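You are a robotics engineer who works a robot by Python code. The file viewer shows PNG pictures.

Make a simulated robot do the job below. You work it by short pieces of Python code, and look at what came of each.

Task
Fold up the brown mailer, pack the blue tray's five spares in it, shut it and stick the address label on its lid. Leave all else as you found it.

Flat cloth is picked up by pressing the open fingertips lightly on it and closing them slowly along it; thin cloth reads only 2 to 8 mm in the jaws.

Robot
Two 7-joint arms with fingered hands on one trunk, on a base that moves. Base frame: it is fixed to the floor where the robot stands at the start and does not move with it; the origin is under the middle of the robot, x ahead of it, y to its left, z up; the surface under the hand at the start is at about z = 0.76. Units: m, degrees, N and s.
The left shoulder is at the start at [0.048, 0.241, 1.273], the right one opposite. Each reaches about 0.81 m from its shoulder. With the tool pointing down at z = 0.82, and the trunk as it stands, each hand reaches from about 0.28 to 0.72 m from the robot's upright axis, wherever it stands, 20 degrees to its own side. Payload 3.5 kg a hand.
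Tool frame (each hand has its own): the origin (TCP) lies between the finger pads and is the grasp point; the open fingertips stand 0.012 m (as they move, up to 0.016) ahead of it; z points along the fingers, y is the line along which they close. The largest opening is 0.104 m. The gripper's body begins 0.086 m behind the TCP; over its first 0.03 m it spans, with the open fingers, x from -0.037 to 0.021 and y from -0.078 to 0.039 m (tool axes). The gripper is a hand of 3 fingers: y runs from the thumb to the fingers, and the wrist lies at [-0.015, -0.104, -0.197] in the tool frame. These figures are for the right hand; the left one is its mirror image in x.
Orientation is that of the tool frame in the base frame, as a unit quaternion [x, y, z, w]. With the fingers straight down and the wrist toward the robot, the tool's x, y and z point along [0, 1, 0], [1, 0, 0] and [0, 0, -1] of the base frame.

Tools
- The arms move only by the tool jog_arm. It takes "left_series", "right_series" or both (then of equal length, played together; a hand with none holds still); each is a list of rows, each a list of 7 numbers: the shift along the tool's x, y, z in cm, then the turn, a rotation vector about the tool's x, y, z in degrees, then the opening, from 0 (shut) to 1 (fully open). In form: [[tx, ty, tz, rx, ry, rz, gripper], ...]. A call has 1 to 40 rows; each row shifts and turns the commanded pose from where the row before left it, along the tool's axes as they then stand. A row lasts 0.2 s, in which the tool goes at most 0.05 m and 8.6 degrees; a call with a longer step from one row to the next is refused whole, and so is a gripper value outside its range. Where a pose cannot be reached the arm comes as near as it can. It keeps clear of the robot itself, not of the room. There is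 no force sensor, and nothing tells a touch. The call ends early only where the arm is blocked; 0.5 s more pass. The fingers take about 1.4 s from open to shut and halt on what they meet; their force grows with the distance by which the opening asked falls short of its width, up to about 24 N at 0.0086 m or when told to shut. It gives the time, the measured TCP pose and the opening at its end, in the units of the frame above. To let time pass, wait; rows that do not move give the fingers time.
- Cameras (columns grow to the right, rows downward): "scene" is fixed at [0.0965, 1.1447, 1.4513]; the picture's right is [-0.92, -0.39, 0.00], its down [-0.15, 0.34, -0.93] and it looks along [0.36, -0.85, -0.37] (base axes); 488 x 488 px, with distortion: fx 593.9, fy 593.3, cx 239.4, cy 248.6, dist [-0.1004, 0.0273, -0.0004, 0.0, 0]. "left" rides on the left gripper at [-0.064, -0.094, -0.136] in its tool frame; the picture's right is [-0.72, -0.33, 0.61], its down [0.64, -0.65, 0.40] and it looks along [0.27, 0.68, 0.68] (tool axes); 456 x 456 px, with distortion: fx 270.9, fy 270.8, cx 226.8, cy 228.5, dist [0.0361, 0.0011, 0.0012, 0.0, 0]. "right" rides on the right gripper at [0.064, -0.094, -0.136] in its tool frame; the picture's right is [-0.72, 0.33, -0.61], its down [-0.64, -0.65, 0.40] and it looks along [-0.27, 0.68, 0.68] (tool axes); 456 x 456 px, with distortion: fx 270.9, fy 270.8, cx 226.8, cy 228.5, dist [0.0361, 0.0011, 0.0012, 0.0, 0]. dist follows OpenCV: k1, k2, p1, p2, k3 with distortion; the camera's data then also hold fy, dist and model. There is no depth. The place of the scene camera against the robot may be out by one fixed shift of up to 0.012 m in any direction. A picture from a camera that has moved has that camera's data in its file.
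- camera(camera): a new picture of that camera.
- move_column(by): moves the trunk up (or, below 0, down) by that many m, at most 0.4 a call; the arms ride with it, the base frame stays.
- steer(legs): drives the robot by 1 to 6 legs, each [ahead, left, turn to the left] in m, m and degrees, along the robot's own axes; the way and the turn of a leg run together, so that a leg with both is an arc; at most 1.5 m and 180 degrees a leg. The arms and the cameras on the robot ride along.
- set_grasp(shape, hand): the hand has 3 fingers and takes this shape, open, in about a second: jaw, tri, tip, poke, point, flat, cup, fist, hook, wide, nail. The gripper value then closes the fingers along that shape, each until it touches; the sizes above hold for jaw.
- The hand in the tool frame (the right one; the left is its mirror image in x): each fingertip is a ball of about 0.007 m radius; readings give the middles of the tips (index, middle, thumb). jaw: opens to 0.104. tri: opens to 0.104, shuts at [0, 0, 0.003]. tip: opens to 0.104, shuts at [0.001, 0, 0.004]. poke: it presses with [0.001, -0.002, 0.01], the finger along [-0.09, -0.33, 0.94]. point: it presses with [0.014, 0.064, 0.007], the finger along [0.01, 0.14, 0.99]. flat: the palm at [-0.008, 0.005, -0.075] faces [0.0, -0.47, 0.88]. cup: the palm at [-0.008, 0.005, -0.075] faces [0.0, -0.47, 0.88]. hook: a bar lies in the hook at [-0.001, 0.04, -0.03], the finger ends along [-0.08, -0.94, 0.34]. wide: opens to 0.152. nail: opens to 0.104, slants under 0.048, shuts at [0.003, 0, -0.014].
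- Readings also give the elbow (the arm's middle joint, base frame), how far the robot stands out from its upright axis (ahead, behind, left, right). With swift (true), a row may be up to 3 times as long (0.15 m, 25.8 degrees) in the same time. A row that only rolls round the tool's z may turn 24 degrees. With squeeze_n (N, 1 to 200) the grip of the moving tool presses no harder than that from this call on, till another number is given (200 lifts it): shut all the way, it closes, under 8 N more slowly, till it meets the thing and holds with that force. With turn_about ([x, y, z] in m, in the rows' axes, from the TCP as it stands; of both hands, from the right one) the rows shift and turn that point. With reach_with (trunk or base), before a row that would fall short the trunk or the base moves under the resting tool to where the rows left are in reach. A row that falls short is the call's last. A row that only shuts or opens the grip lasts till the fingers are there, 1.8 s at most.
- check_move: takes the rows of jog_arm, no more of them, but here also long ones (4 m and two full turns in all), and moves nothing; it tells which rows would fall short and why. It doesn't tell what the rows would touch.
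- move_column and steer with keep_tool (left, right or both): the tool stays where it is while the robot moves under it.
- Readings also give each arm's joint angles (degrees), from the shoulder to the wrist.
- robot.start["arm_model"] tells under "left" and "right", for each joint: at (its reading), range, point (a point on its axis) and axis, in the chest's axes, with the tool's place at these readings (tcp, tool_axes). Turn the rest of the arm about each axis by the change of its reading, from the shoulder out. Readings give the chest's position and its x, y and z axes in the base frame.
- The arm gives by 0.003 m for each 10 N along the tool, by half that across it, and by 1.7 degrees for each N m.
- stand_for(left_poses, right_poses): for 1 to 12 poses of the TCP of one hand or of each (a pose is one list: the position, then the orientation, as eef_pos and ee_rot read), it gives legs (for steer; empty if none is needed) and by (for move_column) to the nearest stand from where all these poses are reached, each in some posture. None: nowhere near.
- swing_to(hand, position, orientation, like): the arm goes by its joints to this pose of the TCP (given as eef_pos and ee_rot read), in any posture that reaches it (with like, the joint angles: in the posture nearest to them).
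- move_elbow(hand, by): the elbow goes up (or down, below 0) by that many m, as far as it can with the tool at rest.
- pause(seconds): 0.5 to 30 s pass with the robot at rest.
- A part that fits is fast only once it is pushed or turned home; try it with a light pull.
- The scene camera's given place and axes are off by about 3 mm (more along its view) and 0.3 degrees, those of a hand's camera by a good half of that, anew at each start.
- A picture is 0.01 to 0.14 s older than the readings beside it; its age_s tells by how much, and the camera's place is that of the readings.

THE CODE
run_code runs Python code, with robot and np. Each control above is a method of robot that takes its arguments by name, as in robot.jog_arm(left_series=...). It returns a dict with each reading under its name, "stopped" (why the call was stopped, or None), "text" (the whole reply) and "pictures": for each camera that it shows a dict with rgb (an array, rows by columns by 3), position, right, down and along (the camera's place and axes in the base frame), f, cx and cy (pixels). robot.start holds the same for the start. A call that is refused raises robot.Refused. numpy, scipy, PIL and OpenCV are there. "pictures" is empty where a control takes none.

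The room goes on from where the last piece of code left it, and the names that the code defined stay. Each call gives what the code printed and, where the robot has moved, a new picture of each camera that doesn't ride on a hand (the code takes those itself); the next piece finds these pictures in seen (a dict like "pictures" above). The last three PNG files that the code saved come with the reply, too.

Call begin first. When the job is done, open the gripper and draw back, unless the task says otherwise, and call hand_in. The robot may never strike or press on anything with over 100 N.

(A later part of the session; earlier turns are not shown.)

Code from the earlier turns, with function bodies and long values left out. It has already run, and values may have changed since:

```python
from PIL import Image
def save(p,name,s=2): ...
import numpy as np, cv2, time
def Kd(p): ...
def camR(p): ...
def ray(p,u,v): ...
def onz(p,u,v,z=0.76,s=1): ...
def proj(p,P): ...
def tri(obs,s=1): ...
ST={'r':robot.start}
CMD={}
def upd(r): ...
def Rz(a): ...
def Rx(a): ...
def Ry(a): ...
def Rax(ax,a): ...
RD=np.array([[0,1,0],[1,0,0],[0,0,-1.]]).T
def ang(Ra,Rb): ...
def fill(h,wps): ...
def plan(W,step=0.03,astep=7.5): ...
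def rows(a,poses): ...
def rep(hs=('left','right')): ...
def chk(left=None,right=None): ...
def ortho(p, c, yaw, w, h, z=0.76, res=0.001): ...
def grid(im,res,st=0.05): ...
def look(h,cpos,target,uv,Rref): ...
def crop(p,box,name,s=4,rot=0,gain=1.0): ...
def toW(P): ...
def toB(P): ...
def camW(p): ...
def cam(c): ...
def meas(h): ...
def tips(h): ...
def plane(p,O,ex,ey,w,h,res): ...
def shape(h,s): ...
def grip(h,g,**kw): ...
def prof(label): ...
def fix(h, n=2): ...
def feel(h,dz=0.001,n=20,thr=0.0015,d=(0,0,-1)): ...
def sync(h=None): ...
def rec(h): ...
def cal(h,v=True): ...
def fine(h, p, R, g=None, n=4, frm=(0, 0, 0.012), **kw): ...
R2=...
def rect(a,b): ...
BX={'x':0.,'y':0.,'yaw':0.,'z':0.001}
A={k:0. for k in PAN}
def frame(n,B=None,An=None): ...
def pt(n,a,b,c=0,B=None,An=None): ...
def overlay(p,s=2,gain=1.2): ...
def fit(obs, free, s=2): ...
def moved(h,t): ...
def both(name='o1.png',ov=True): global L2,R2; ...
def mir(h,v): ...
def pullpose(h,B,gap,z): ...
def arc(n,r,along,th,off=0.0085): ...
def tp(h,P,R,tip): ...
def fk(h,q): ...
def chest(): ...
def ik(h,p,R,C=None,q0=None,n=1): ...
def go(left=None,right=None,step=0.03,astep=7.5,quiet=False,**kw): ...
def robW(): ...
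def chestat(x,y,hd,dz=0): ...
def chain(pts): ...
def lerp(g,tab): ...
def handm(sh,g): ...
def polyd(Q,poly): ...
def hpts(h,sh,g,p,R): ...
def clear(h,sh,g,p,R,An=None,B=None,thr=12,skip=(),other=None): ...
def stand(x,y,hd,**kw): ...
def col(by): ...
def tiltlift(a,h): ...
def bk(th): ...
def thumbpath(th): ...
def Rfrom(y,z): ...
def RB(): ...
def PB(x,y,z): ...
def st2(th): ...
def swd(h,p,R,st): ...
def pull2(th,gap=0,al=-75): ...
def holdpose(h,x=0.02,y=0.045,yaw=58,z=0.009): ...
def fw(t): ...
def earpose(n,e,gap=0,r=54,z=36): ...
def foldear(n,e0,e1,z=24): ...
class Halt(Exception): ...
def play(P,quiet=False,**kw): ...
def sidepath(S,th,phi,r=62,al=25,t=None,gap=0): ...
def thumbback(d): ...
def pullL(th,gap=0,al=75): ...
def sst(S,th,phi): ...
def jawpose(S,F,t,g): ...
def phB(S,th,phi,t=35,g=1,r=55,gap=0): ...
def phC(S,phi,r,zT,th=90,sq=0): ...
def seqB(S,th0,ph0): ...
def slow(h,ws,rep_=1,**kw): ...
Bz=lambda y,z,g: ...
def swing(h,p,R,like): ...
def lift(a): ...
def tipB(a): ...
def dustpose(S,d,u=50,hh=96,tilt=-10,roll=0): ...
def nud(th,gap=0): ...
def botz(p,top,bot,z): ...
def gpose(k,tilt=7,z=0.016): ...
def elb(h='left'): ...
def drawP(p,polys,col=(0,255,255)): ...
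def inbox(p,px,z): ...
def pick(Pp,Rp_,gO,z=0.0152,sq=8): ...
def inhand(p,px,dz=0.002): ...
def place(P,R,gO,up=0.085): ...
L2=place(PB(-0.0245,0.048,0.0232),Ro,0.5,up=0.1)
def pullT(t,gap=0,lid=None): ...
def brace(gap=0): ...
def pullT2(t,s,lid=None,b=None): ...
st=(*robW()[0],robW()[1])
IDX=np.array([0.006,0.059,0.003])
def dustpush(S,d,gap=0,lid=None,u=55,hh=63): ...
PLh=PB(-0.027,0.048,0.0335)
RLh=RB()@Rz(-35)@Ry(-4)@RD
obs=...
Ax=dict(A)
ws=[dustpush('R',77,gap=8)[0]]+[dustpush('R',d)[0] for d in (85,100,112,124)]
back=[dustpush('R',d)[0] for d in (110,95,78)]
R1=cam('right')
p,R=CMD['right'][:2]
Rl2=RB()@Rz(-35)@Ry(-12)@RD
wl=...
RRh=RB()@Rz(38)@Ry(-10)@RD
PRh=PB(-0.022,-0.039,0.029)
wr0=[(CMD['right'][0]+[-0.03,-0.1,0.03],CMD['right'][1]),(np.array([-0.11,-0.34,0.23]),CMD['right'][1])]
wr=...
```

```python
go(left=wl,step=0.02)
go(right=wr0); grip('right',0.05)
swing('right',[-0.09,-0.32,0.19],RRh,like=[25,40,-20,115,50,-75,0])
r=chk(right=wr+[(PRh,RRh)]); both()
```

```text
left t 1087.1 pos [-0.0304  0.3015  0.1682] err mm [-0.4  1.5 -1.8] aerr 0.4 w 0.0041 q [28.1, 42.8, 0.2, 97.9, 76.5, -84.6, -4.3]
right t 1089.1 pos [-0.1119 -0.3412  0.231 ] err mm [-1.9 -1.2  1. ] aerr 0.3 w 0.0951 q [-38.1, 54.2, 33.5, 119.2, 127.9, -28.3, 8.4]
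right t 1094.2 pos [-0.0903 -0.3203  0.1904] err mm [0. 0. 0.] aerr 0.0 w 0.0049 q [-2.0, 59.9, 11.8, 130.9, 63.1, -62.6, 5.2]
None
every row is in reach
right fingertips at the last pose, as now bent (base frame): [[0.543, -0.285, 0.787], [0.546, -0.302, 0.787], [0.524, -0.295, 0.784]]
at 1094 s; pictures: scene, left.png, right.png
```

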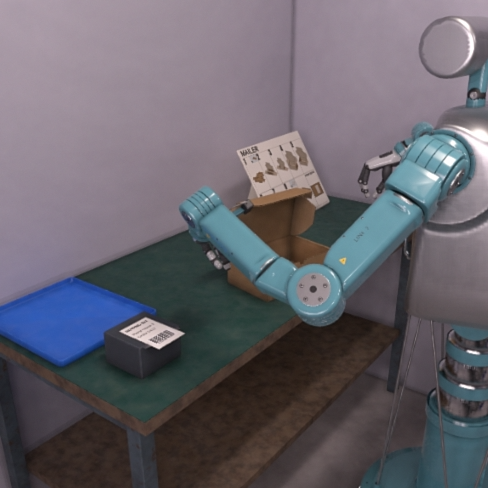

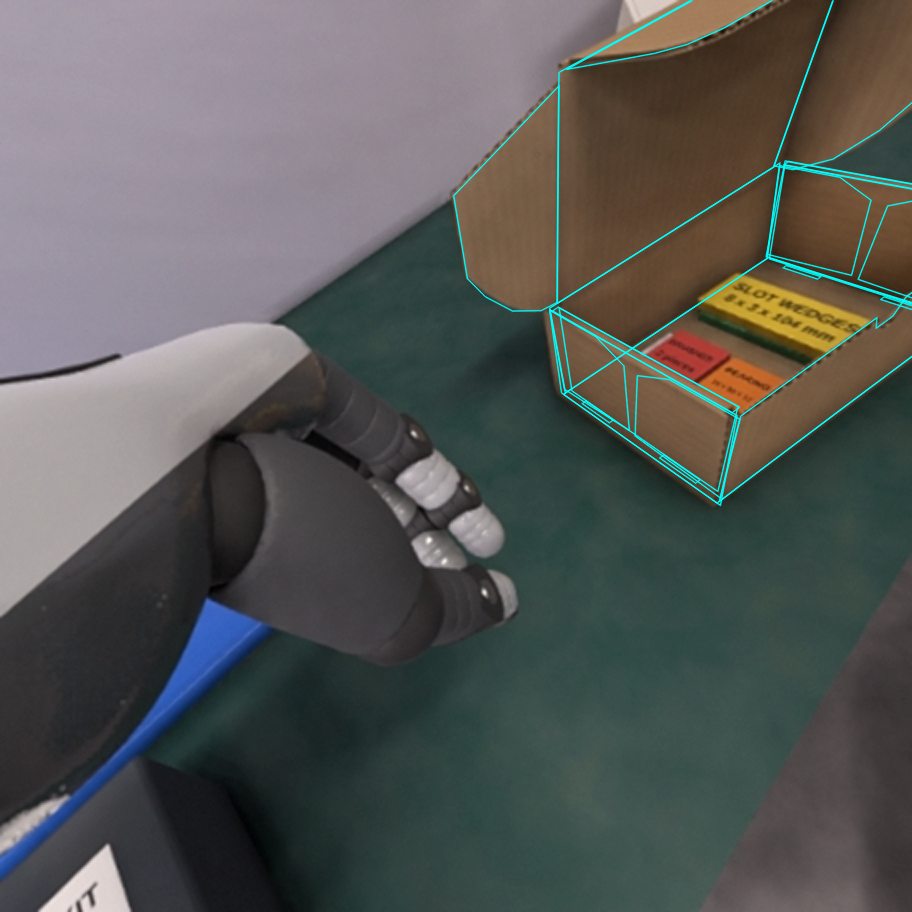

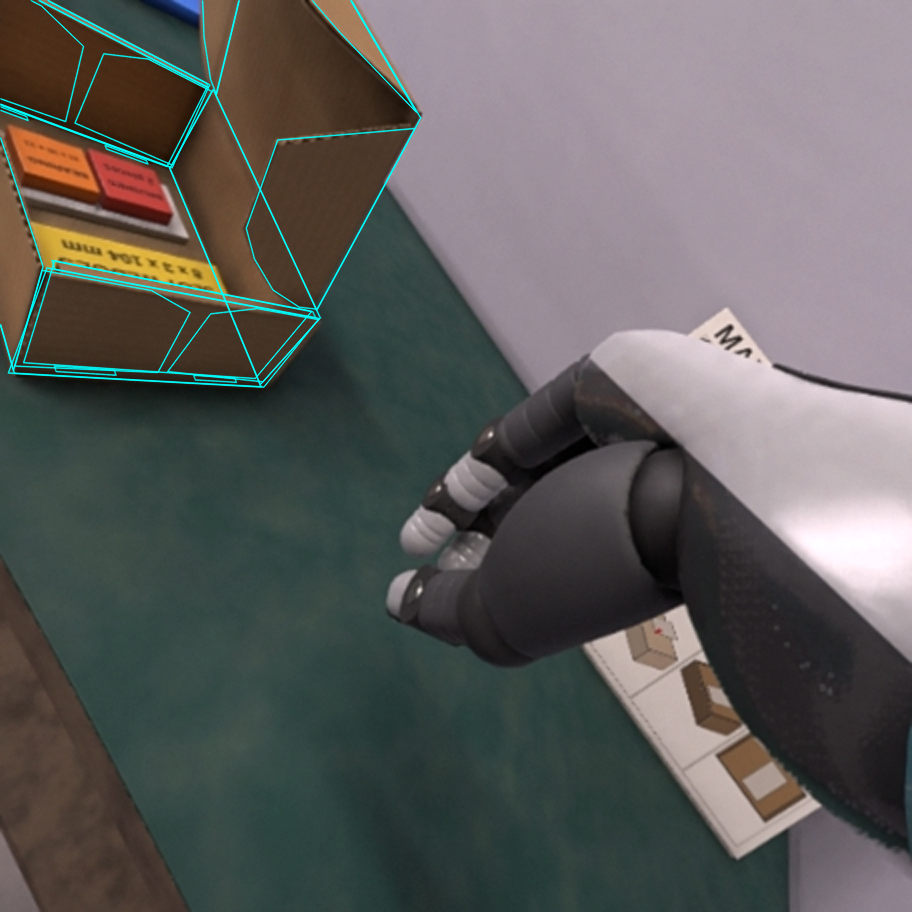

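```python
go(right=wr,step=0.02); fine('right',PRh+[0,0,0.009],RRh,0.05,n=2,frm=(0,0,0.012))
for z in (0.034,0.031,0.029):
    go(right=[([PRh[0],PRh[1],z],RRh,0.05)],quiet=True); upd(robot.pause(seconds=0.5)); print(z,np.round(meas('right')[0],4),np.round(tips('right')[:,2],4))
for d in (0,20,45,70,90,110,124):
    w,An=dustpush('L',d); print(d,np.round(w[0],3),round(swd('left',*w,st),3),clear('left','jaw',1,*w,An=An,thr=20,other=('jaw',0.05,PRh,RRh)),'|',clear('right','jaw',0.05,PRh,RRh,An=An,thr=10))
w0=dustpush('L',1,gap=11)[0]
wl=[(w0[0]+[-0.03,0.11,0.03],w0[1],1),(w0[0]+[0,0.06,0.0],w0[1],1),(w0[0]+[0,0.035,0],w0[1],1)]
for w in wl+[w0]: print('L',np.round(w[0],3),clear('left','jaw',1,w[0],w[1],thr=25))
r=chk(left=wl+[w0]+[dustpush('L',d)[0] for d in (0,45,90,124)])
```

```text
right t 1098.6 pos [-0.0121 -0.0392  0.0492] err mm [ 0.8 -0.1  0.2] aerr 0.4 w 0.0049 q [27.0, 13.3, -40.3, 103.5, 8.8, -63.8, 19.4]
cal right 2 [1.9 0.3 0.2] 0.32
0.034 [-0.013  -0.0399  0.0358] [0.0335 0.0333 0.0312]
0.031 [-0.0132 -0.0399  0.0354] [0.0331 0.033  0.0308]
0.029 [-0.0131 -0.0399  0.036 ] [0.0337 0.0336 0.0314]
0 [0.073 0.162 0.141] 0.562 index/dustL:-3 middle/dustL:-3 | 
20 [0.053 0.163 0.138] 0.537 middle/dustL:-2 index/dustL:-1 | 
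45 [0.028 0.154 0.134] 0.503 index/dustL:-1 middle/dustL:0 | 
70 [0.008 0.135 0.132] 0.47 index/dustL:-1 middle/dustL:2 | 
90 [-0.002  0.115  0.131] 0.448 index/dustL:-1 middle/dustL:4 | 
110 [-0.006  0.093  0.131] 0.432 index/dustL:-1 middle/dustL:5 | 
124 [-0.005  0.079  0.131] 0.431 index/dustL:0 middle/dustL:5 | 
L [0.052 0.27  0.173] 
L [0.082 0.22  0.143] 
L [0.082 0.195 0.143] index/dustL:13 middle/dustL:21
L [0.082 0.16  0.143] index/dustL:8 middle/dustL:8
left hand would fall short: row 2 (row 2: the arm is stretched; short by 0.007 m and 0.0 degrees; another posture of the arm reaches the last pose; with reach_with the robot looks for a place from which the rows are in reach)
left fingertips at the last pose, as now bent (base frame): [[0.578, -0.189, 0.894], [0.579, -0.184, 0.878], [0.559, -0.181, 0.889]]
at 1105 s; pictures: scene
```

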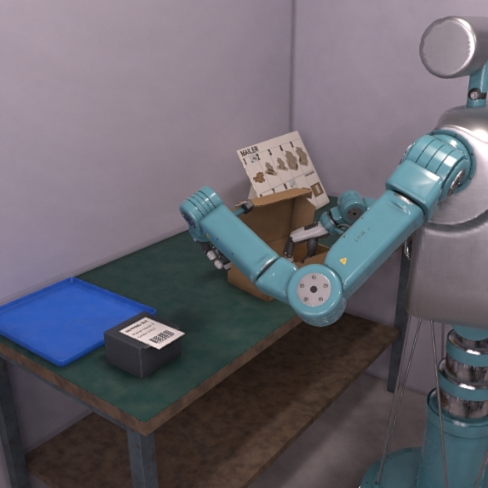

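```python
go(right=[([PRh[0],PRh[1],0.0328],RRh,0.05)],quiet=True)
def dustpush(S,d,gap=0,lid=None,u=56,hh=63):
    h='left' if S=='L' else 'right'; s=1 if S=='L' else -1
    An=dict(A); An['dust'+S]=d
    if lid is not None: An['lid']=lid
    z=np.array([0.0,-s*0.96,-0.28]); R=RB()@Rz(s*np.interp(d,[0,40,110],[6,8,12]))@Rfrom((1,0,0),z)
    return tp(h,pt('dust'+S,u,-s*hh,-(8.5+gap),An=An),R,IDX),An
for d in (0,20,45): 
    w,An=dustpush('L',d); print(d,np.round(w[0],3),round(swd('left',*w,st),3),clear('left','jaw',1,*w,An=An,thr=20))
w0=dustpush('L',1,gap=11)[0]
wl=[(w0[0]+[-0.03,0.11,0.03],w0[1],1),(w0[0]+[0,0.06,0.0],w0[1],1),(w0[0]+[0,0.035,0],w0[1],1)]
for w in wl+[w0]: print('L',np.round(w[0],3),clear('left','jaw',1,w[0],w[1],thr=25))
r=chk(left=wl+[w0]+[dustpush('L',d)[0] for d in (0,45,90,124)])
if 'every row' in r['text']:
    grip('left',1,squeeze_n=200); go(left=wl); print(elb()); both()
```

```text
0 [0.069 0.151 0.141] 0.516 index/dustL:-6 middle/dustL:-4
20 [0.05  0.154 0.138] 0.499 middle/dustL:-2 index/dustL:-1
45 [0.026 0.147 0.134] 0.476 index/dustL:-1 middle/dustL:0
L [0.049 0.26  0.173] 
L [0.079 0.21  0.143] 
L [0.079 0.185 0.143] index/dustL:14 middle/dustL:21
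L [0.079 0.15  0.143] index/dustL:4 middle/dustL:7
every row is in reach
left fingertips at the last pose, as now bent (base frame): [[0.577, -0.189, 0.894], [0.578, -0.185, 0.877], [0.558, -0.182, 0.888]]
left t 1109.9 pos [0.0798 0.1849 0.1404] err mm [ 0.7  0.4 -2.8] aerr 0.2 w 0.1013 q [38.8, 17.2, 3.3, 58.4, 88.9, -70.1, -3.8]
[-0.275  0.328  0.201]
at 1110 s; pictures: scene, left.png, right.png
```

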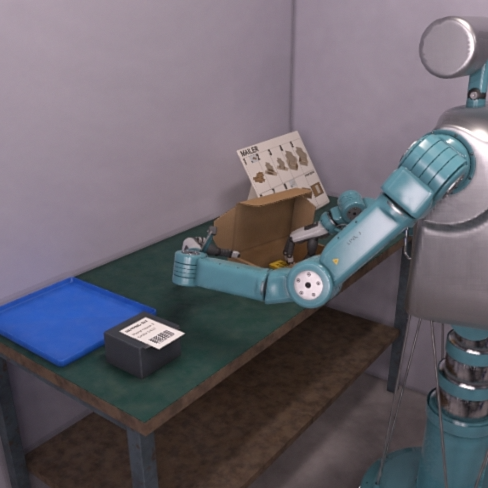

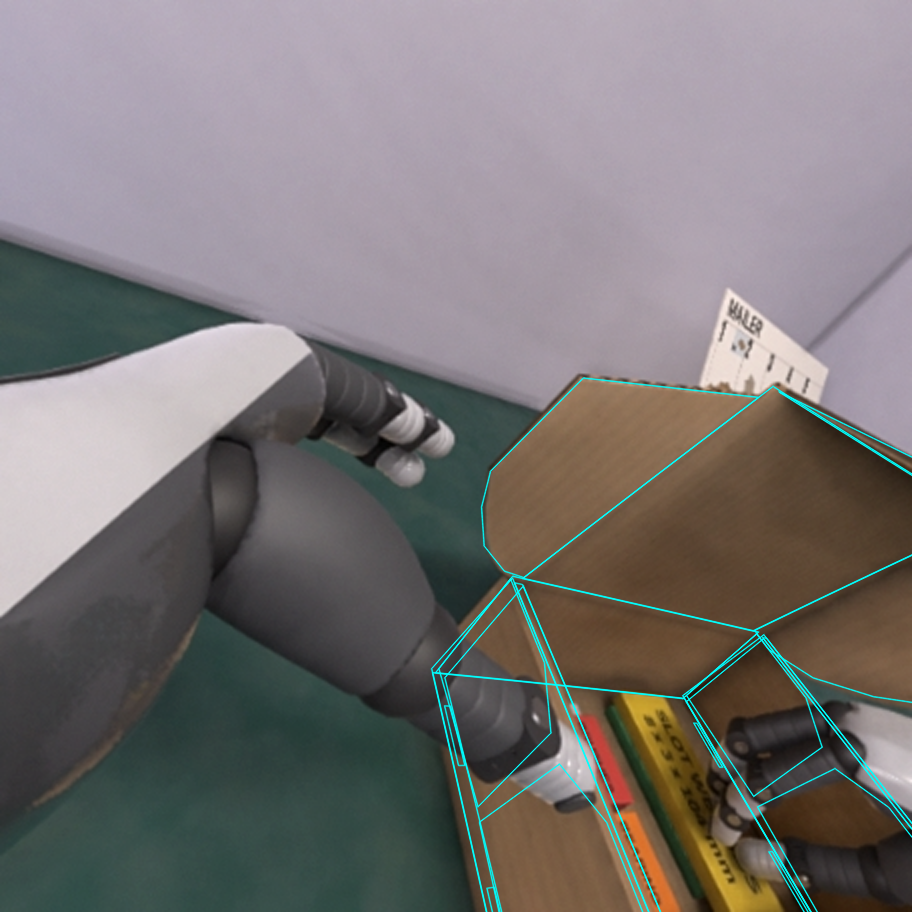

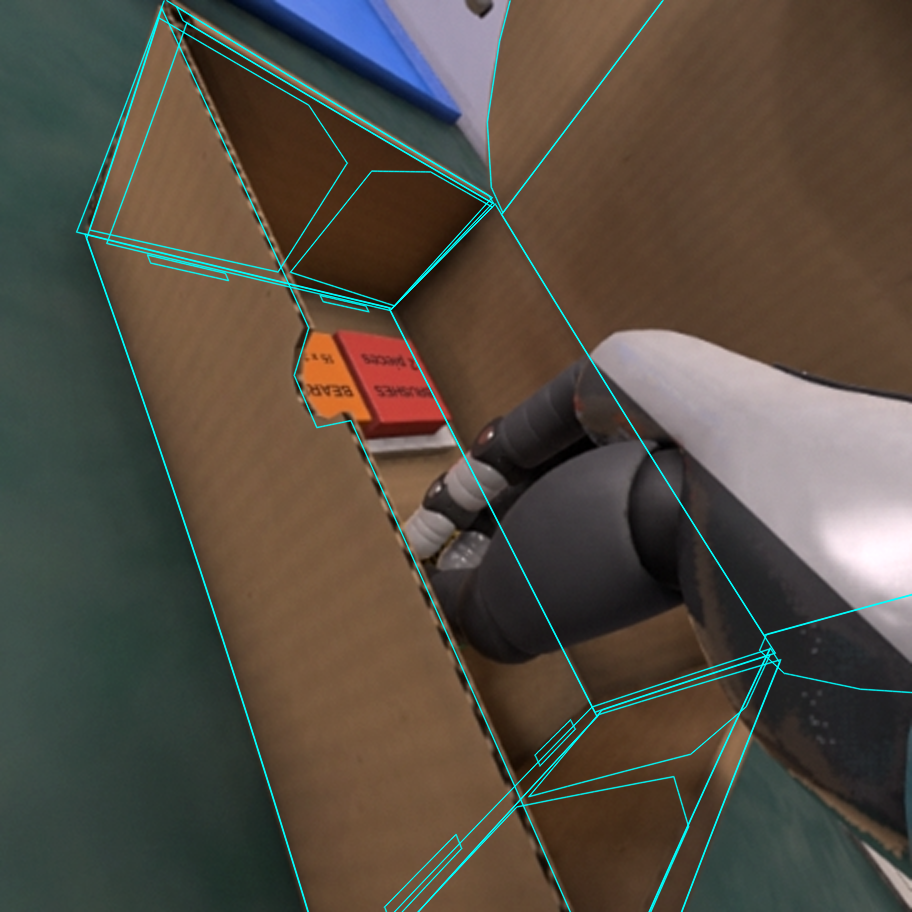

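```python
fine('left',*w0,n=2,frm=(0,0.03,0))
go(left=[dustpush('L',d)[0] for d in (0,12,24,36,48,60)],step=0.007)
A['dustL']=60; rep(); both()
```

```text
cal left 4 [ 0.9 -0.3 -1. ] 0.09
left t 1115.5 pos [0.0133 0.1402 0.1318] err mm [-0.5  1.5 -0.6] aerr 0.6 w 0.1015 q [19.4, 14.1, 3.3, 87.2, 82.8, -61.8, 8.6]
left t 1115.5 pos [0.0133 0.1402 0.1318] err mm [-0.5  1.5 -0.6] aerr 0.6 w 0.1015 q [19.4, 14.1, 3.3, 87.2, 82.8, -61.8, 8.6]
right t 1115.5 pos [-0.0148 -0.0386  0.0355] err mm [-1.9  0.5  2.7] aerr 0.3 w 0.0053 q [26.2, 13.1, -40.7, 101.9, 7.8, -62.0, 19.4]
at 1116 s; pictures: scene, left.png, right.png
```

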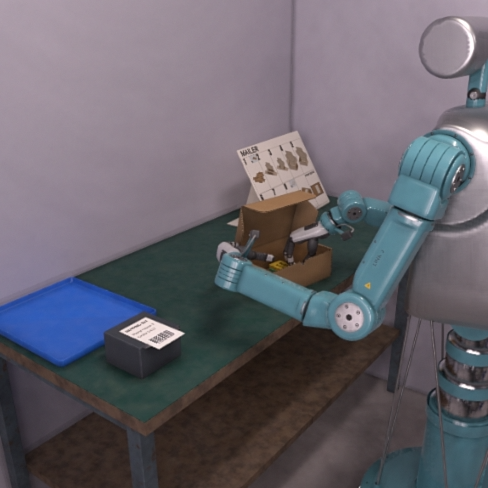

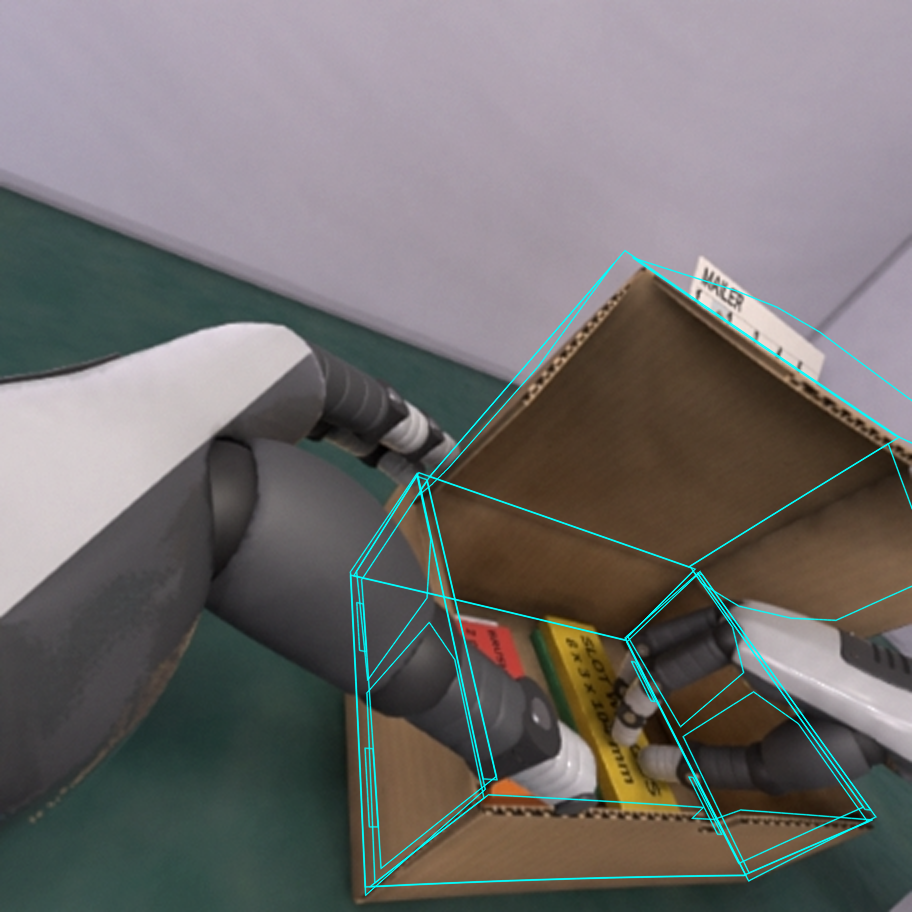

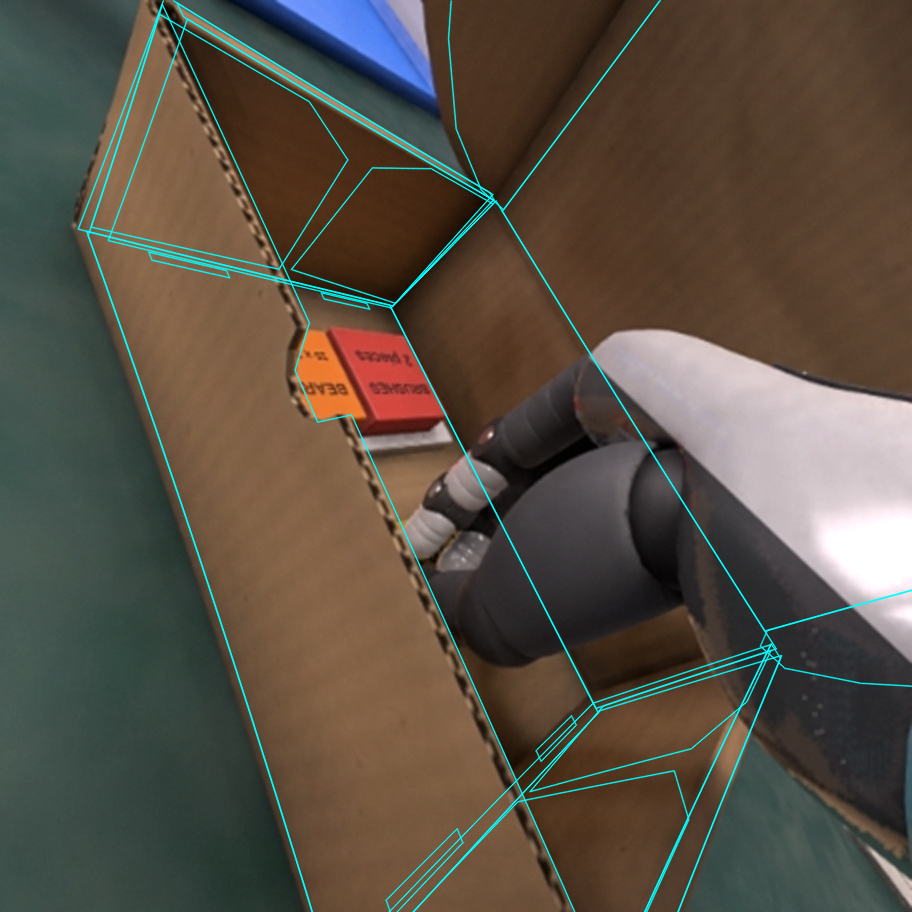

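```python
obs=[(L2,645,266,'lid',148,110,0),(L2,528,404,'dustL',71,-118,0),(L2,358,903,'base',-76,121,-1),(L2,480,808,'front',81.5,-117,0),(L2,626,641,'base',74,-112,1),
(R2,73,229,'base',-76,121,-1),(R2,345,417,'front',81.5,12,0),(R2,302,327,'front',81.5,-12,0),(R2,391,307,'base',74,112,1)]
fit(obs,['x','y','yaw','lid','dustL'])
ws=[dustpush('L',d,lid=l)[0] for d,l in ((66,A['lid']),(78,18),(90,17),(102,16),(113,15),(122,15))]
back=[dustpush('L',d,lid=15)[0] for d in (108,94,78)]
r=chk(left=ws+back)
go(left=ws,step=0.008)
L1=cam('left')
go(left=back,step=0.012)
p,R=CMD['left'][:2]; go(left=[(p+[-0.002,0.03,0.0],R)])
A.update(dustL=122,lid=15); Image.fromarray(overlay(L1)).save('l1.png')
A['dustL']=85; both()
```

```text
{'x': 0.0146, 'y': -0.0049, 'yaw': -11.5342, 'lid': 19.0256, 'dustL': 58.0421} res [-7.2  5.7  1.1 -1.2  2.2 -3.1 11.4 -2.6 -4.4 -0.3 -1.  -2.5 -1.  -0.9
 -1.1 -4.6 -1.9  3.8]
every row is in reach
left fingertips at the last pose, as now bent (base frame): [[0.631, -0.155, 0.892], [0.639, -0.153, 0.877], [0.524, -0.123, 0.888]]
left t 1118.7 pos [-0.0114  0.0827  0.1274] err mm [-1.4  1.2 -2. ] aerr 0.3 w 0.1014 q [12.4, 12.2, -4.4, 97.9, 75.4, -50.8, 16.5]
left t 1120.5 pos [-0.0025  0.1242  0.1289] err mm [-0.1 -0.9 -0.3] aerr 0.4 w 0.1031 q [15.2, 16.3, -0.9, 92.4, 83.8, -55.6, 11.0]
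left t 1121.3 pos [-0.0048  0.1559  0.1269] err mm [-0.5  0.8 -2.3] aerr 0.4 w 0.1031 q [14.8, 18.8, 2.0, 90.7, 87.8, -58.1, 8.3]
at 1121 s; pictures: scene, l1.png, left.png, right.png
```

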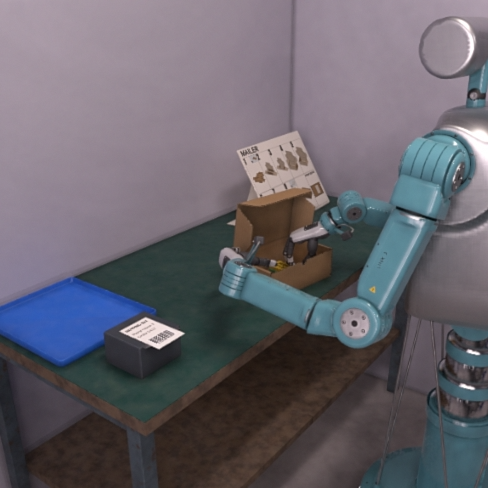

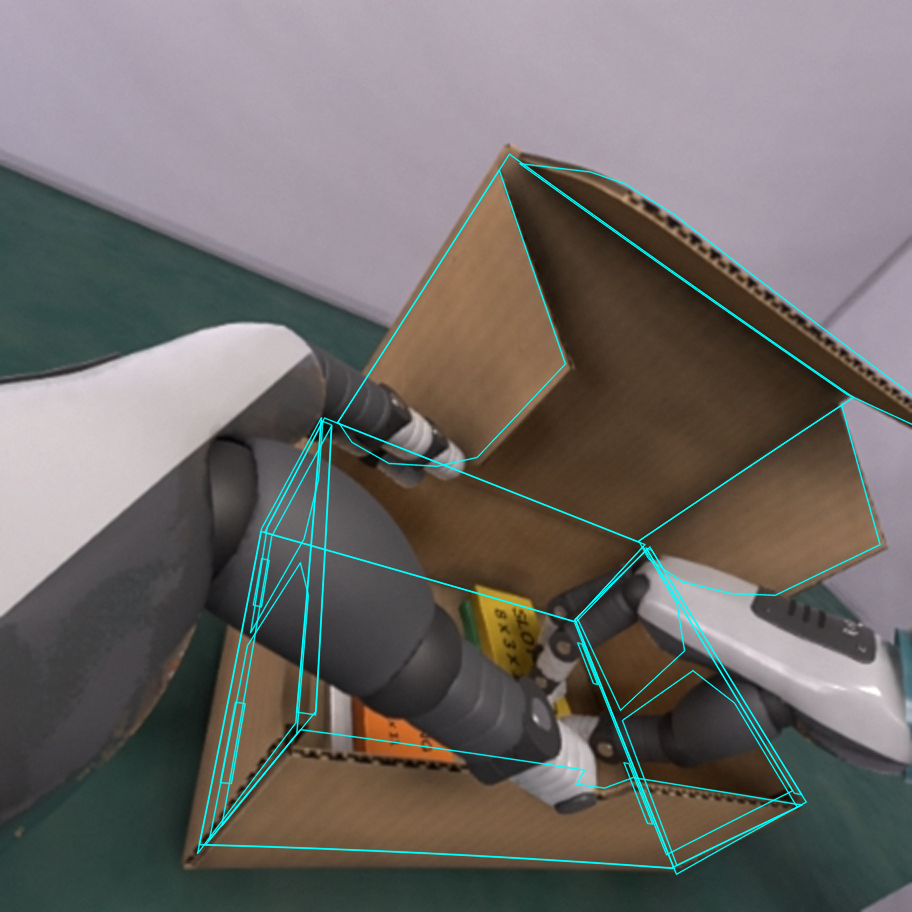

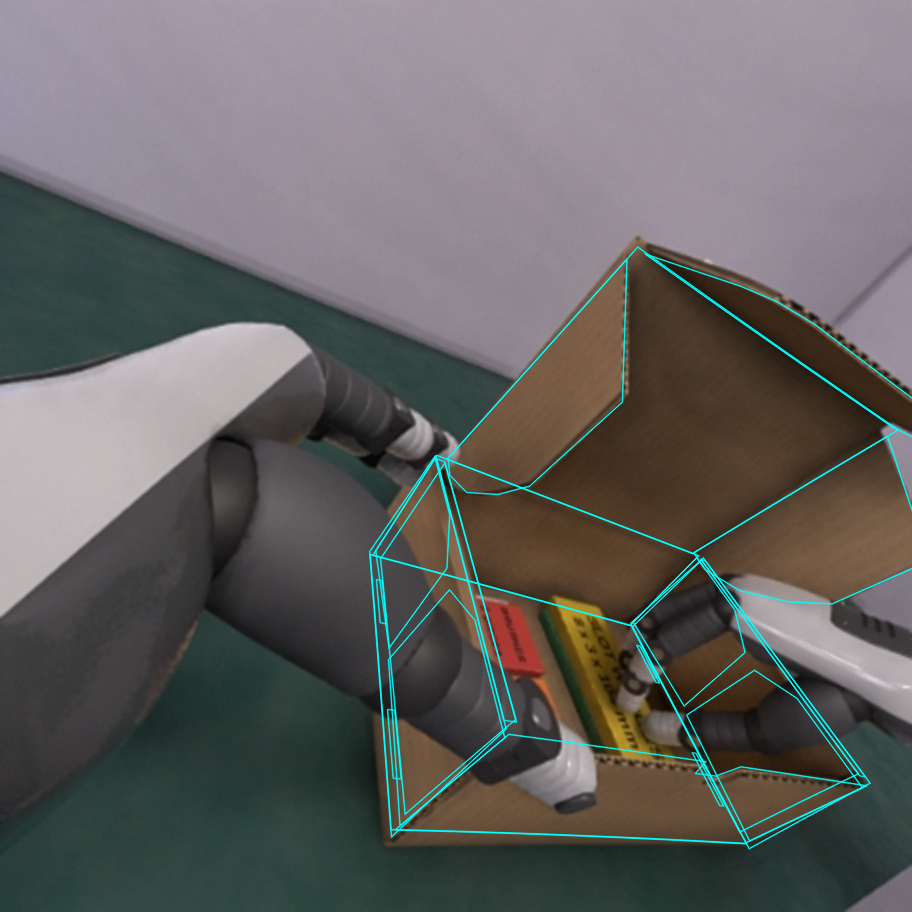

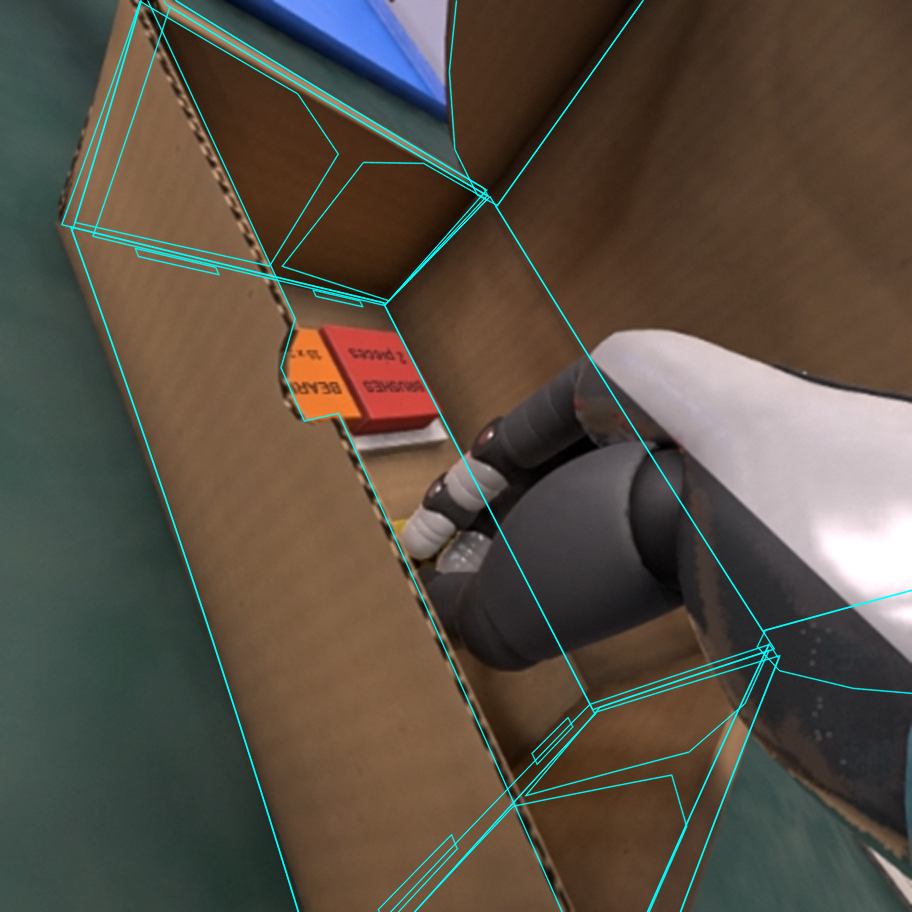

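```python
A.update(lid=14.5,dustL=85.5); BX.update(x=0.0135,yaw=-11.2)
wr=[(PRh+[0,0,0.03],RRh,0.05),(PB(-0.03,-0.045,0.082),RRh,0.05),(PB(-0.052,-0.07,0.112),RRh,0.05),(PB(-0.075,-0.19,0.125),RRh,0.05),(np.array([-0.09,-0.27,0.19]),RRh,0.05)]
for w in wr: print('R',clear('right','jaw',0.05,w[0],w[1],thr=22))
p,R=CMD['left'][:2]
wl=[(p+[-0.02,0.06,0.03],R),(np.array([-0.04,0.27,0.2]),Rz(-35)@Rx(-25)@RD)]
r=chk(left=wl); r=chk(right=wr)
go(left=wl); go(right=wr,step=0.02)
shape('right','poke'); shape('left','poke'); sync(); rep()
print(ST['r']['right_fingertips'],ST['r']['left_fingertips'])
both()
```

```text
R 
R 
R 
R 
R 
every row is in reach
left fingertips at the last pose, as now bent (base frame): [[0.611, -0.032, 0.958], [0.626, -0.026, 0.951], [0.541, 0.057, 0.957]]
every row is in reach
right fingertips at the last pose, as now bent (base frame): [[0.41, -0.49, 0.948], [0.414, -0.507, 0.948], [0.391, -0.5, 0.946]]
left t 1124.0 pos [-0.0398  0.2703  0.1984] err mm [ 0.2  0.3 -1.6] aerr 0.3 w 0.1031 q [35.5, 45.6, -8.1, 99.3, 83.3, -87.1, -5.0]
right t 1129.1 pos [-0.0911 -0.2695  0.1897] err mm [-1.1  0.5 -0.3] aerr 0.3 w 0.0044 q [8.4, 54.6, 0.0, 136.3, 53.0, -69.6, 13.7]
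left t 1132.3 pos [-0.0392  0.2701  0.1985] err mm [0. 0. 0.] aerr 0.0 w 0.0 q [35.4, 45.5, -8.0, 99.3, 83.4, -87.0, -4.9]
right t 1132.3 pos [-0.0924 -0.269   0.1897] err mm [0. 0. 0.] aerr 0.0 w 0.0002 q [8.2, 54.6, 0.0, 136.3, 52.8, -69.4, 13.6]
[[0.0018, -0.0002, 0.0025], [-0.009, -0.0043, -0.0463], [0.0065, -0.0032, -0.0413]] [[-0.0019, 0.0043, 0.0036], [0.0091, -0.0034, -0.0445], [-0.0125, 0.0011, -0.0376]]
at 1132 s; pictures: scene, left.png, right.png
```

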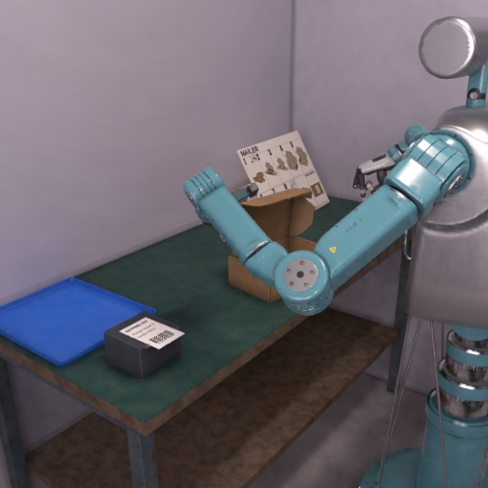

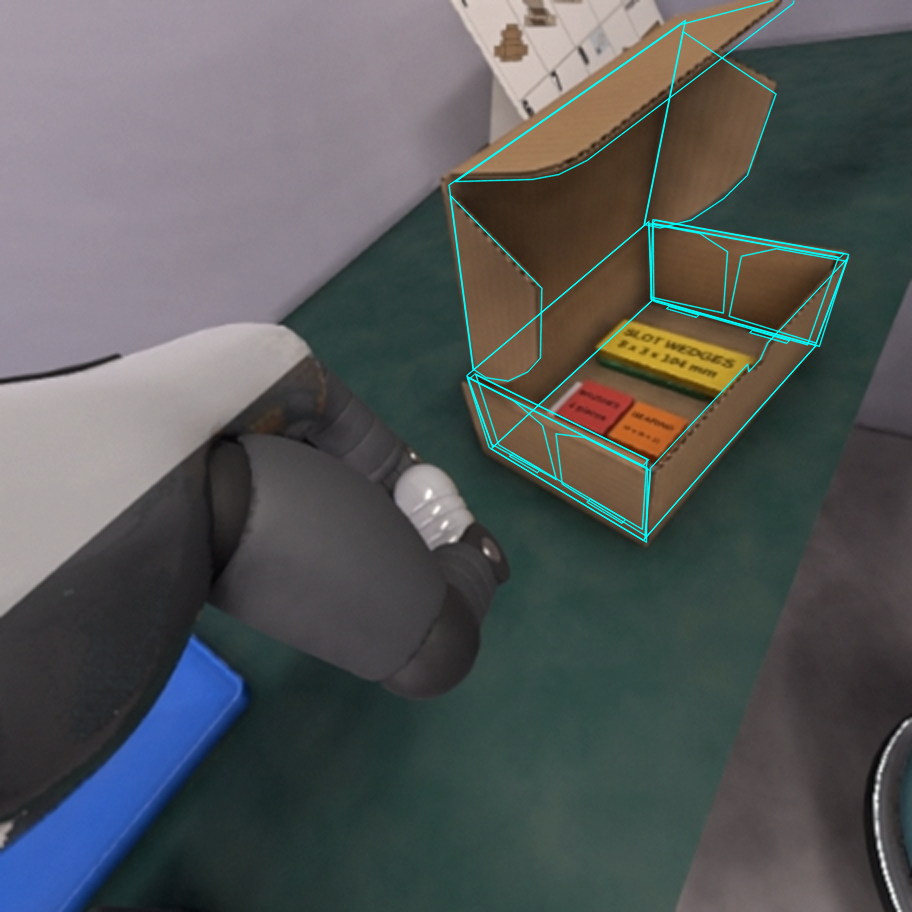

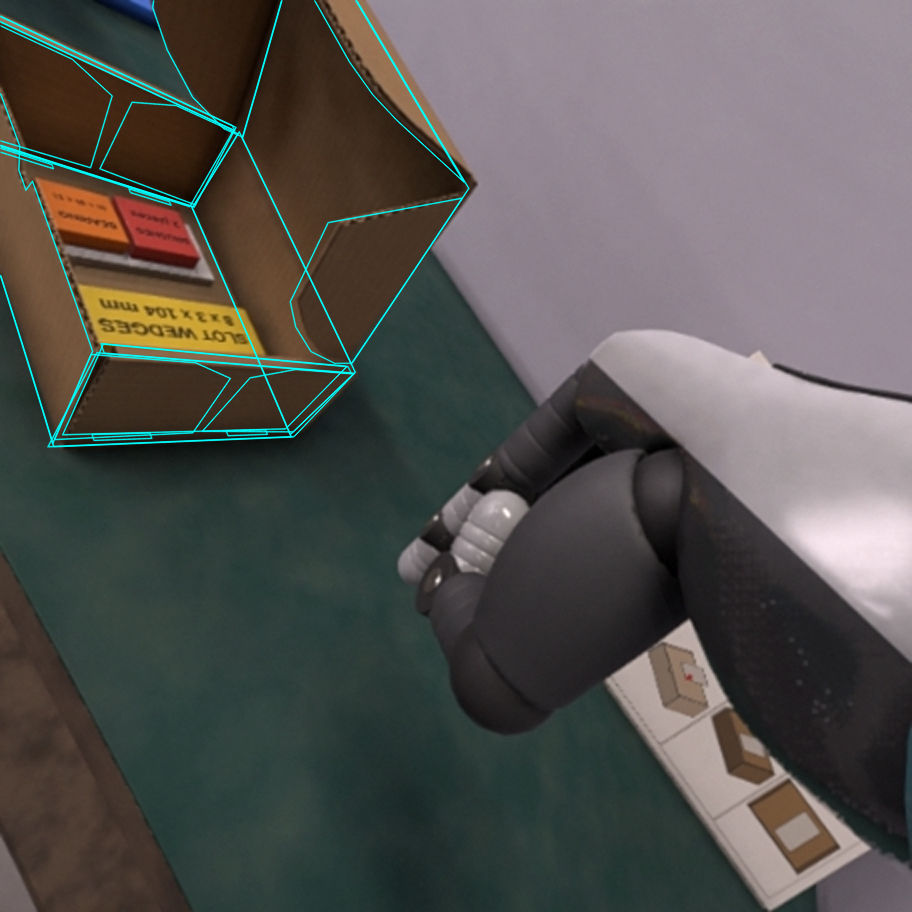

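```python
upd(robot.pause(seconds=1.0)); print(ST['r']['right_fingertips'],ST['r']['left_fingertips'])
obs=[(L2,443,179,'lid',148,110,0),(L2,537,288,'dustL',71,-118,0),(L2,776,84,'dustR',71,118,0),(L2,647,545,'base',-76,121,-1),(L2,845,255,'outR',83,-78,0),(L2,653,301,'base',74,-112,1),(L2,565,167,'tuck',73,98,0),(L2,463,383,'outL',83,-78,-2),
(R2,476,184,'lid',148,-110,0),(R2,336,225,'dustR',71,118,0),(R2,53,442,'base',-76,-120,-1),(R2,292,435,'base',76,-120,-1),(R2,237,128,'back',82,117,0),(R2,33,180,'front',81.5,12,0),(R2,101,352,'front',81.5,117,0)]
fit(obs,['x','y','yaw','back','lid','tuck','front','dustL','dustR'])
Image.fromarray(overlay(L2)).save('left.png');Image.fromarray(overlay(R2)).save('right.png')
```

```text
[[0.0018, -0.0002, 0.0025], [-0.009, -0.0043, -0.0463], [0.0065, -0.0032, -0.0413]] [[-0.0018, 0.0001, 0.0025], [0.0095, -0.0048, -0.0469], [-0.0061, -0.0022, -0.0408]]
{'x': 0.0129, 'y': -0.0037, 'yaw': -10.5786, 'back': 87.5756, 'lid': 11.5424, 'tuck': 72.1473, 'front': 89.1888, 'dustL': 83.1864, 'dustR': 82.904} res [ 2.   5.2 -0.8 -1.2 -0.5  1.8 -2.7 -0.2  2.3 -1.  -4.7  2.5 -2.7  0.6
  2.1 -2.5 -4.3  2.2  2.3 -0.5 -0.   6.2 -1.3  1.  -3.5 -0.6  2.4  1.2
 -2.6 -1.4]
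at 1133 s; pictures: scene, left.png, right.png
```

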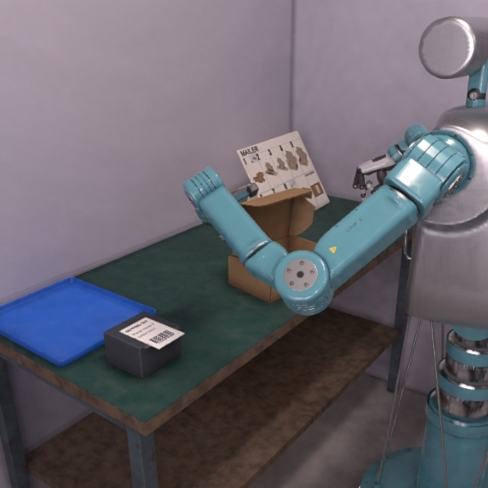

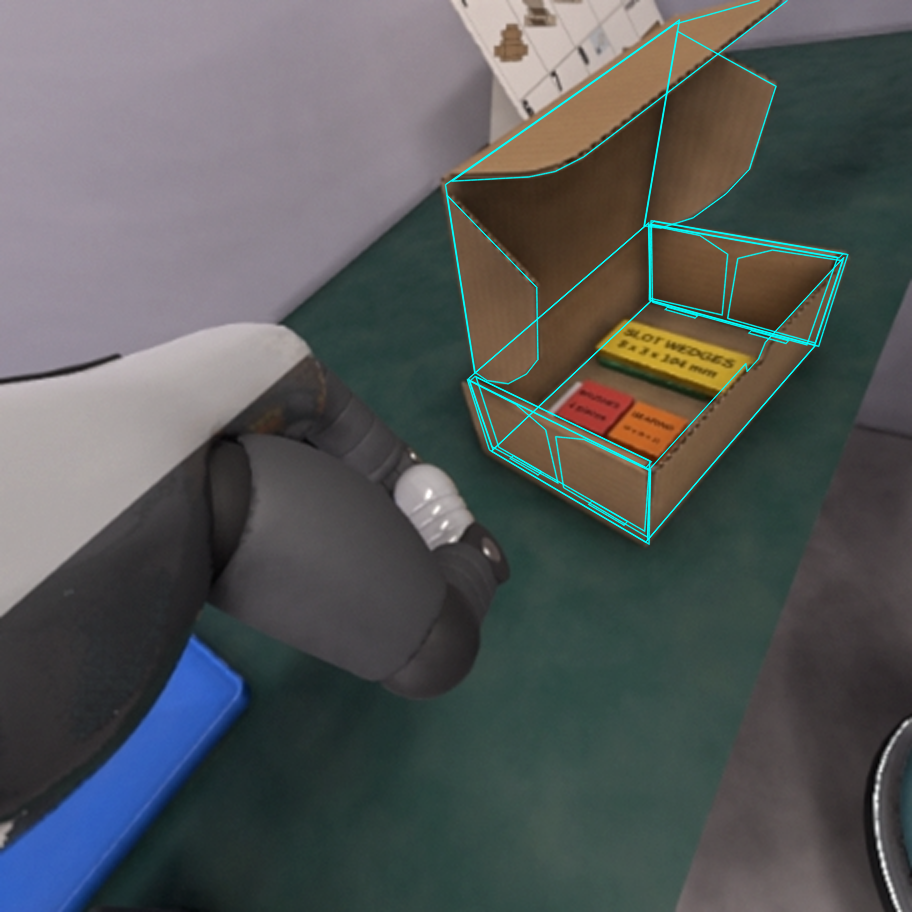

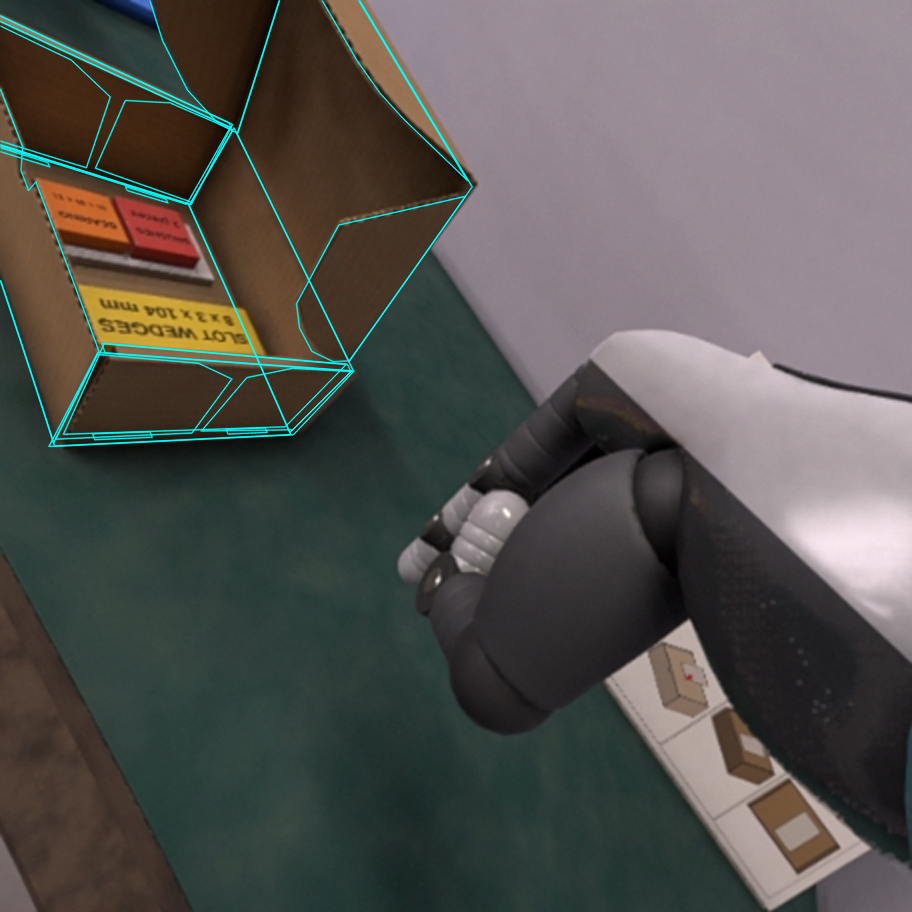

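```python
PK=np.array([0.0018,-0.0001,0.0025]); st=(*robW()[0],robW()[1])
RBk=RB()@Rz(42)@Ry(-55)@RD
RAk=RB()@Rz(-40)@Rx(-15)@Ry(-5)@RD
def pB(l,t,s,gap=0,b=-8):
    An=dict(A,lid=l,tuck=t); return tp('right',pt('tuck',s,b,-(8.5+gap),An=An),RBk,PK),An
def pA(l,h=80,gap=0,b=6):
    An=dict(A,lid=l); return tp('left',pt('lid',h,b,-(8.5+gap),An=An),RAk,PK)
PATH=[(11.5,72,60),(16,79,59),(23,84,58),(32,88,57),(42,92,55.5),(50,98,54),(56,104,53),(59,107,52),(63,107,51)]
for l,t,s in PATH:
    w,An=pB(l,t,s); tipx=(pt('tuck',77,0,An=An)-PB(0,0,0))@RB()*1000
    print(l,t,np.round(w[0],3),round(swd('right',*w,st),3),'tip',np.round(tipx[[0,2]]),clear('right','poke',1,*w,An=An,thr=15,other=('poke',1,*pA(l)) if l>40 else None),'|',(round(swd('left',*pA(l),st),3),clear('left','poke',1,*pA(l),An=An,thr=15)) if l>40 else '')
w0=pB(11.5,72,60,gap=12)[0]
wr=[(np.array([-0.06,-0.2,0.27]),RBk),(w0[0]+[0,-0.03,0.02],RBk),w0]
r=chk(right=wr+[pB(*a)[0] for a in PATH]); r=chk(left=[(pA(42,gap=40)[0]+[0,0.13,0.05],RAk),pA(42,gap=30),pA(42),pA(63),pA(90,120)])
```

```text
11.5 72 [ 0.008 -0.014  0.248] 0.334 tip [-20. 241.] thumb/tuck:-1 index/tuck:5 | 
16 79 [-0.004 -0.011  0.234] 0.332 tip [-33. 223.] thumb/tuck:2 index/tuck:4 | 
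23 84 [-0.02  -0.008  0.216] 0.33 tip [-47. 202.] index/tuck:3 thumb/tuck:6 | 
32 88 [-0.037 -0.005  0.194] 0.332 tip [-62. 176.] index/tuck:1 thumb/tuck:11 | 
42 92 [-0.05  -0.003  0.168] 0.342 tip [-73. 146.] index/tuck:0 thumb/tuck:15 | (np.float64(0.492), 'index/lid:3 thumb/lid:3 thumb/tuck:12')
50 98 [-0.056 -0.002  0.144] 0.355 tip [-73. 119.] index/tuck:-2 | (np.float64(0.485), 'index/lid:2 thumb/lid:7')
56 104 [-0.056 -0.002  0.126] 0.369 tip [-69.  99.] index/tuck:-3 middle/tuck:15 | (np.float64(0.48), 'index/lid:1 thumb/lid:9')
59 107 [-0.055 -0.002  0.118] 0.375 tip [-66.  90.] index/tuck:-4 middle/tuck:10 middle/lid:11 | (np.float64(0.479), 'index/lid:1 thumb/lid:10')
63 107 [-0.057 -0.002  0.109] 0.381 tip [-66.  80.] index/tuck:-4 middle/lid:7 middle/tuck:7 | (np.float64(0.476), 'index/lid:1 thumb/lid:12')
every row is in reach
right fingertips at the last pose, as now bent (base frame): [[0.502, -0.245, 0.868], [0.464, -0.269, 0.893], [0.465, -0.253, 0.891]]
every row is in reach
left fingertips at the last pose, as now bent (base frame): [[0.53, -0.243, 0.857], [0.548, -0.226, 0.902], [0.534, -0.234, 0.9]]
at 1133 s; pictures: scene
```

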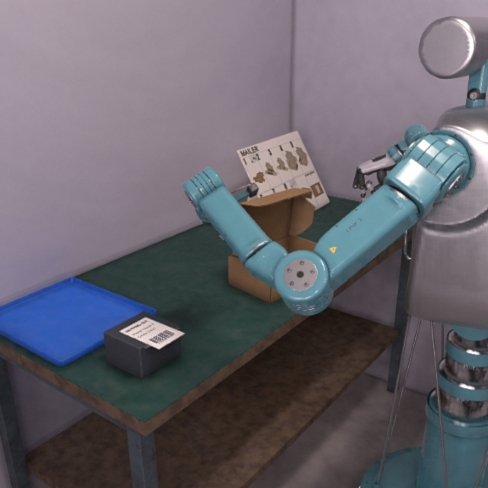

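```python
def pB(l,t,s,gap=0,b=-8):
    An=dict(A,lid=l,tuck=t); pit=np.interp(l+t,[83,170],[15,65])
    return tp('right',pt('tuck',s,b,-(8.5+gap),An=An),RB()@Rz(42)@Ry(-pit)@RD,PK),An
for l,t,s in PATH:
    w,An=pB(l,t,s); print(l,t,np.round(w[0],3),round(swd('right',*w,st),3),clear('right','poke',1,*w,An=An,thr=15,other=('poke',1,*pA(l)) if l>40 else None))
w0=pB(11.5,72,60,gap=12)[0]
wr=[(np.array([-0.06,-0.2,0.27]),w0[1]),(w0[0]+[0,-0.03,0.02],w0[1]),w0]
r=chk(right=wr+[pB(*a)[0] for a in PATH])
```

```text
11.5 72 [ 0.01  -0.013  0.249] 0.364 index/tuck:0 thumb/tuck:14
16 79 [-0.003 -0.011  0.235] 0.34 index/tuck:0
23 84 [-0.019 -0.008  0.217] 0.32 index/tuck:-1
32 88 [-0.036 -0.005  0.194] 0.311 index/tuck:-1
42 92 [-0.05  -0.003  0.168] 0.322 index/tuck:-1
50 98 [-0.056 -0.002  0.144] 0.349 index/tuck:-2
56 104 [-0.056 -0.002  0.126] 0.38 index/tuck:-3
59 107 [-0.055 -0.002  0.118] 0.398 index/tuck:-3 middle/tuck:14
63 107 [-0.057 -0.002  0.109] 0.412 index/tuck:-3 middle/tuck:12 middle/lid:13
every row is in reach
right fingertips at the last pose, as now bent (base frame): [[0.502, -0.245, 0.868], [0.46, -0.27, 0.886], [0.461, -0.254, 0.884]]
at 1133 s; pictures: scene
```

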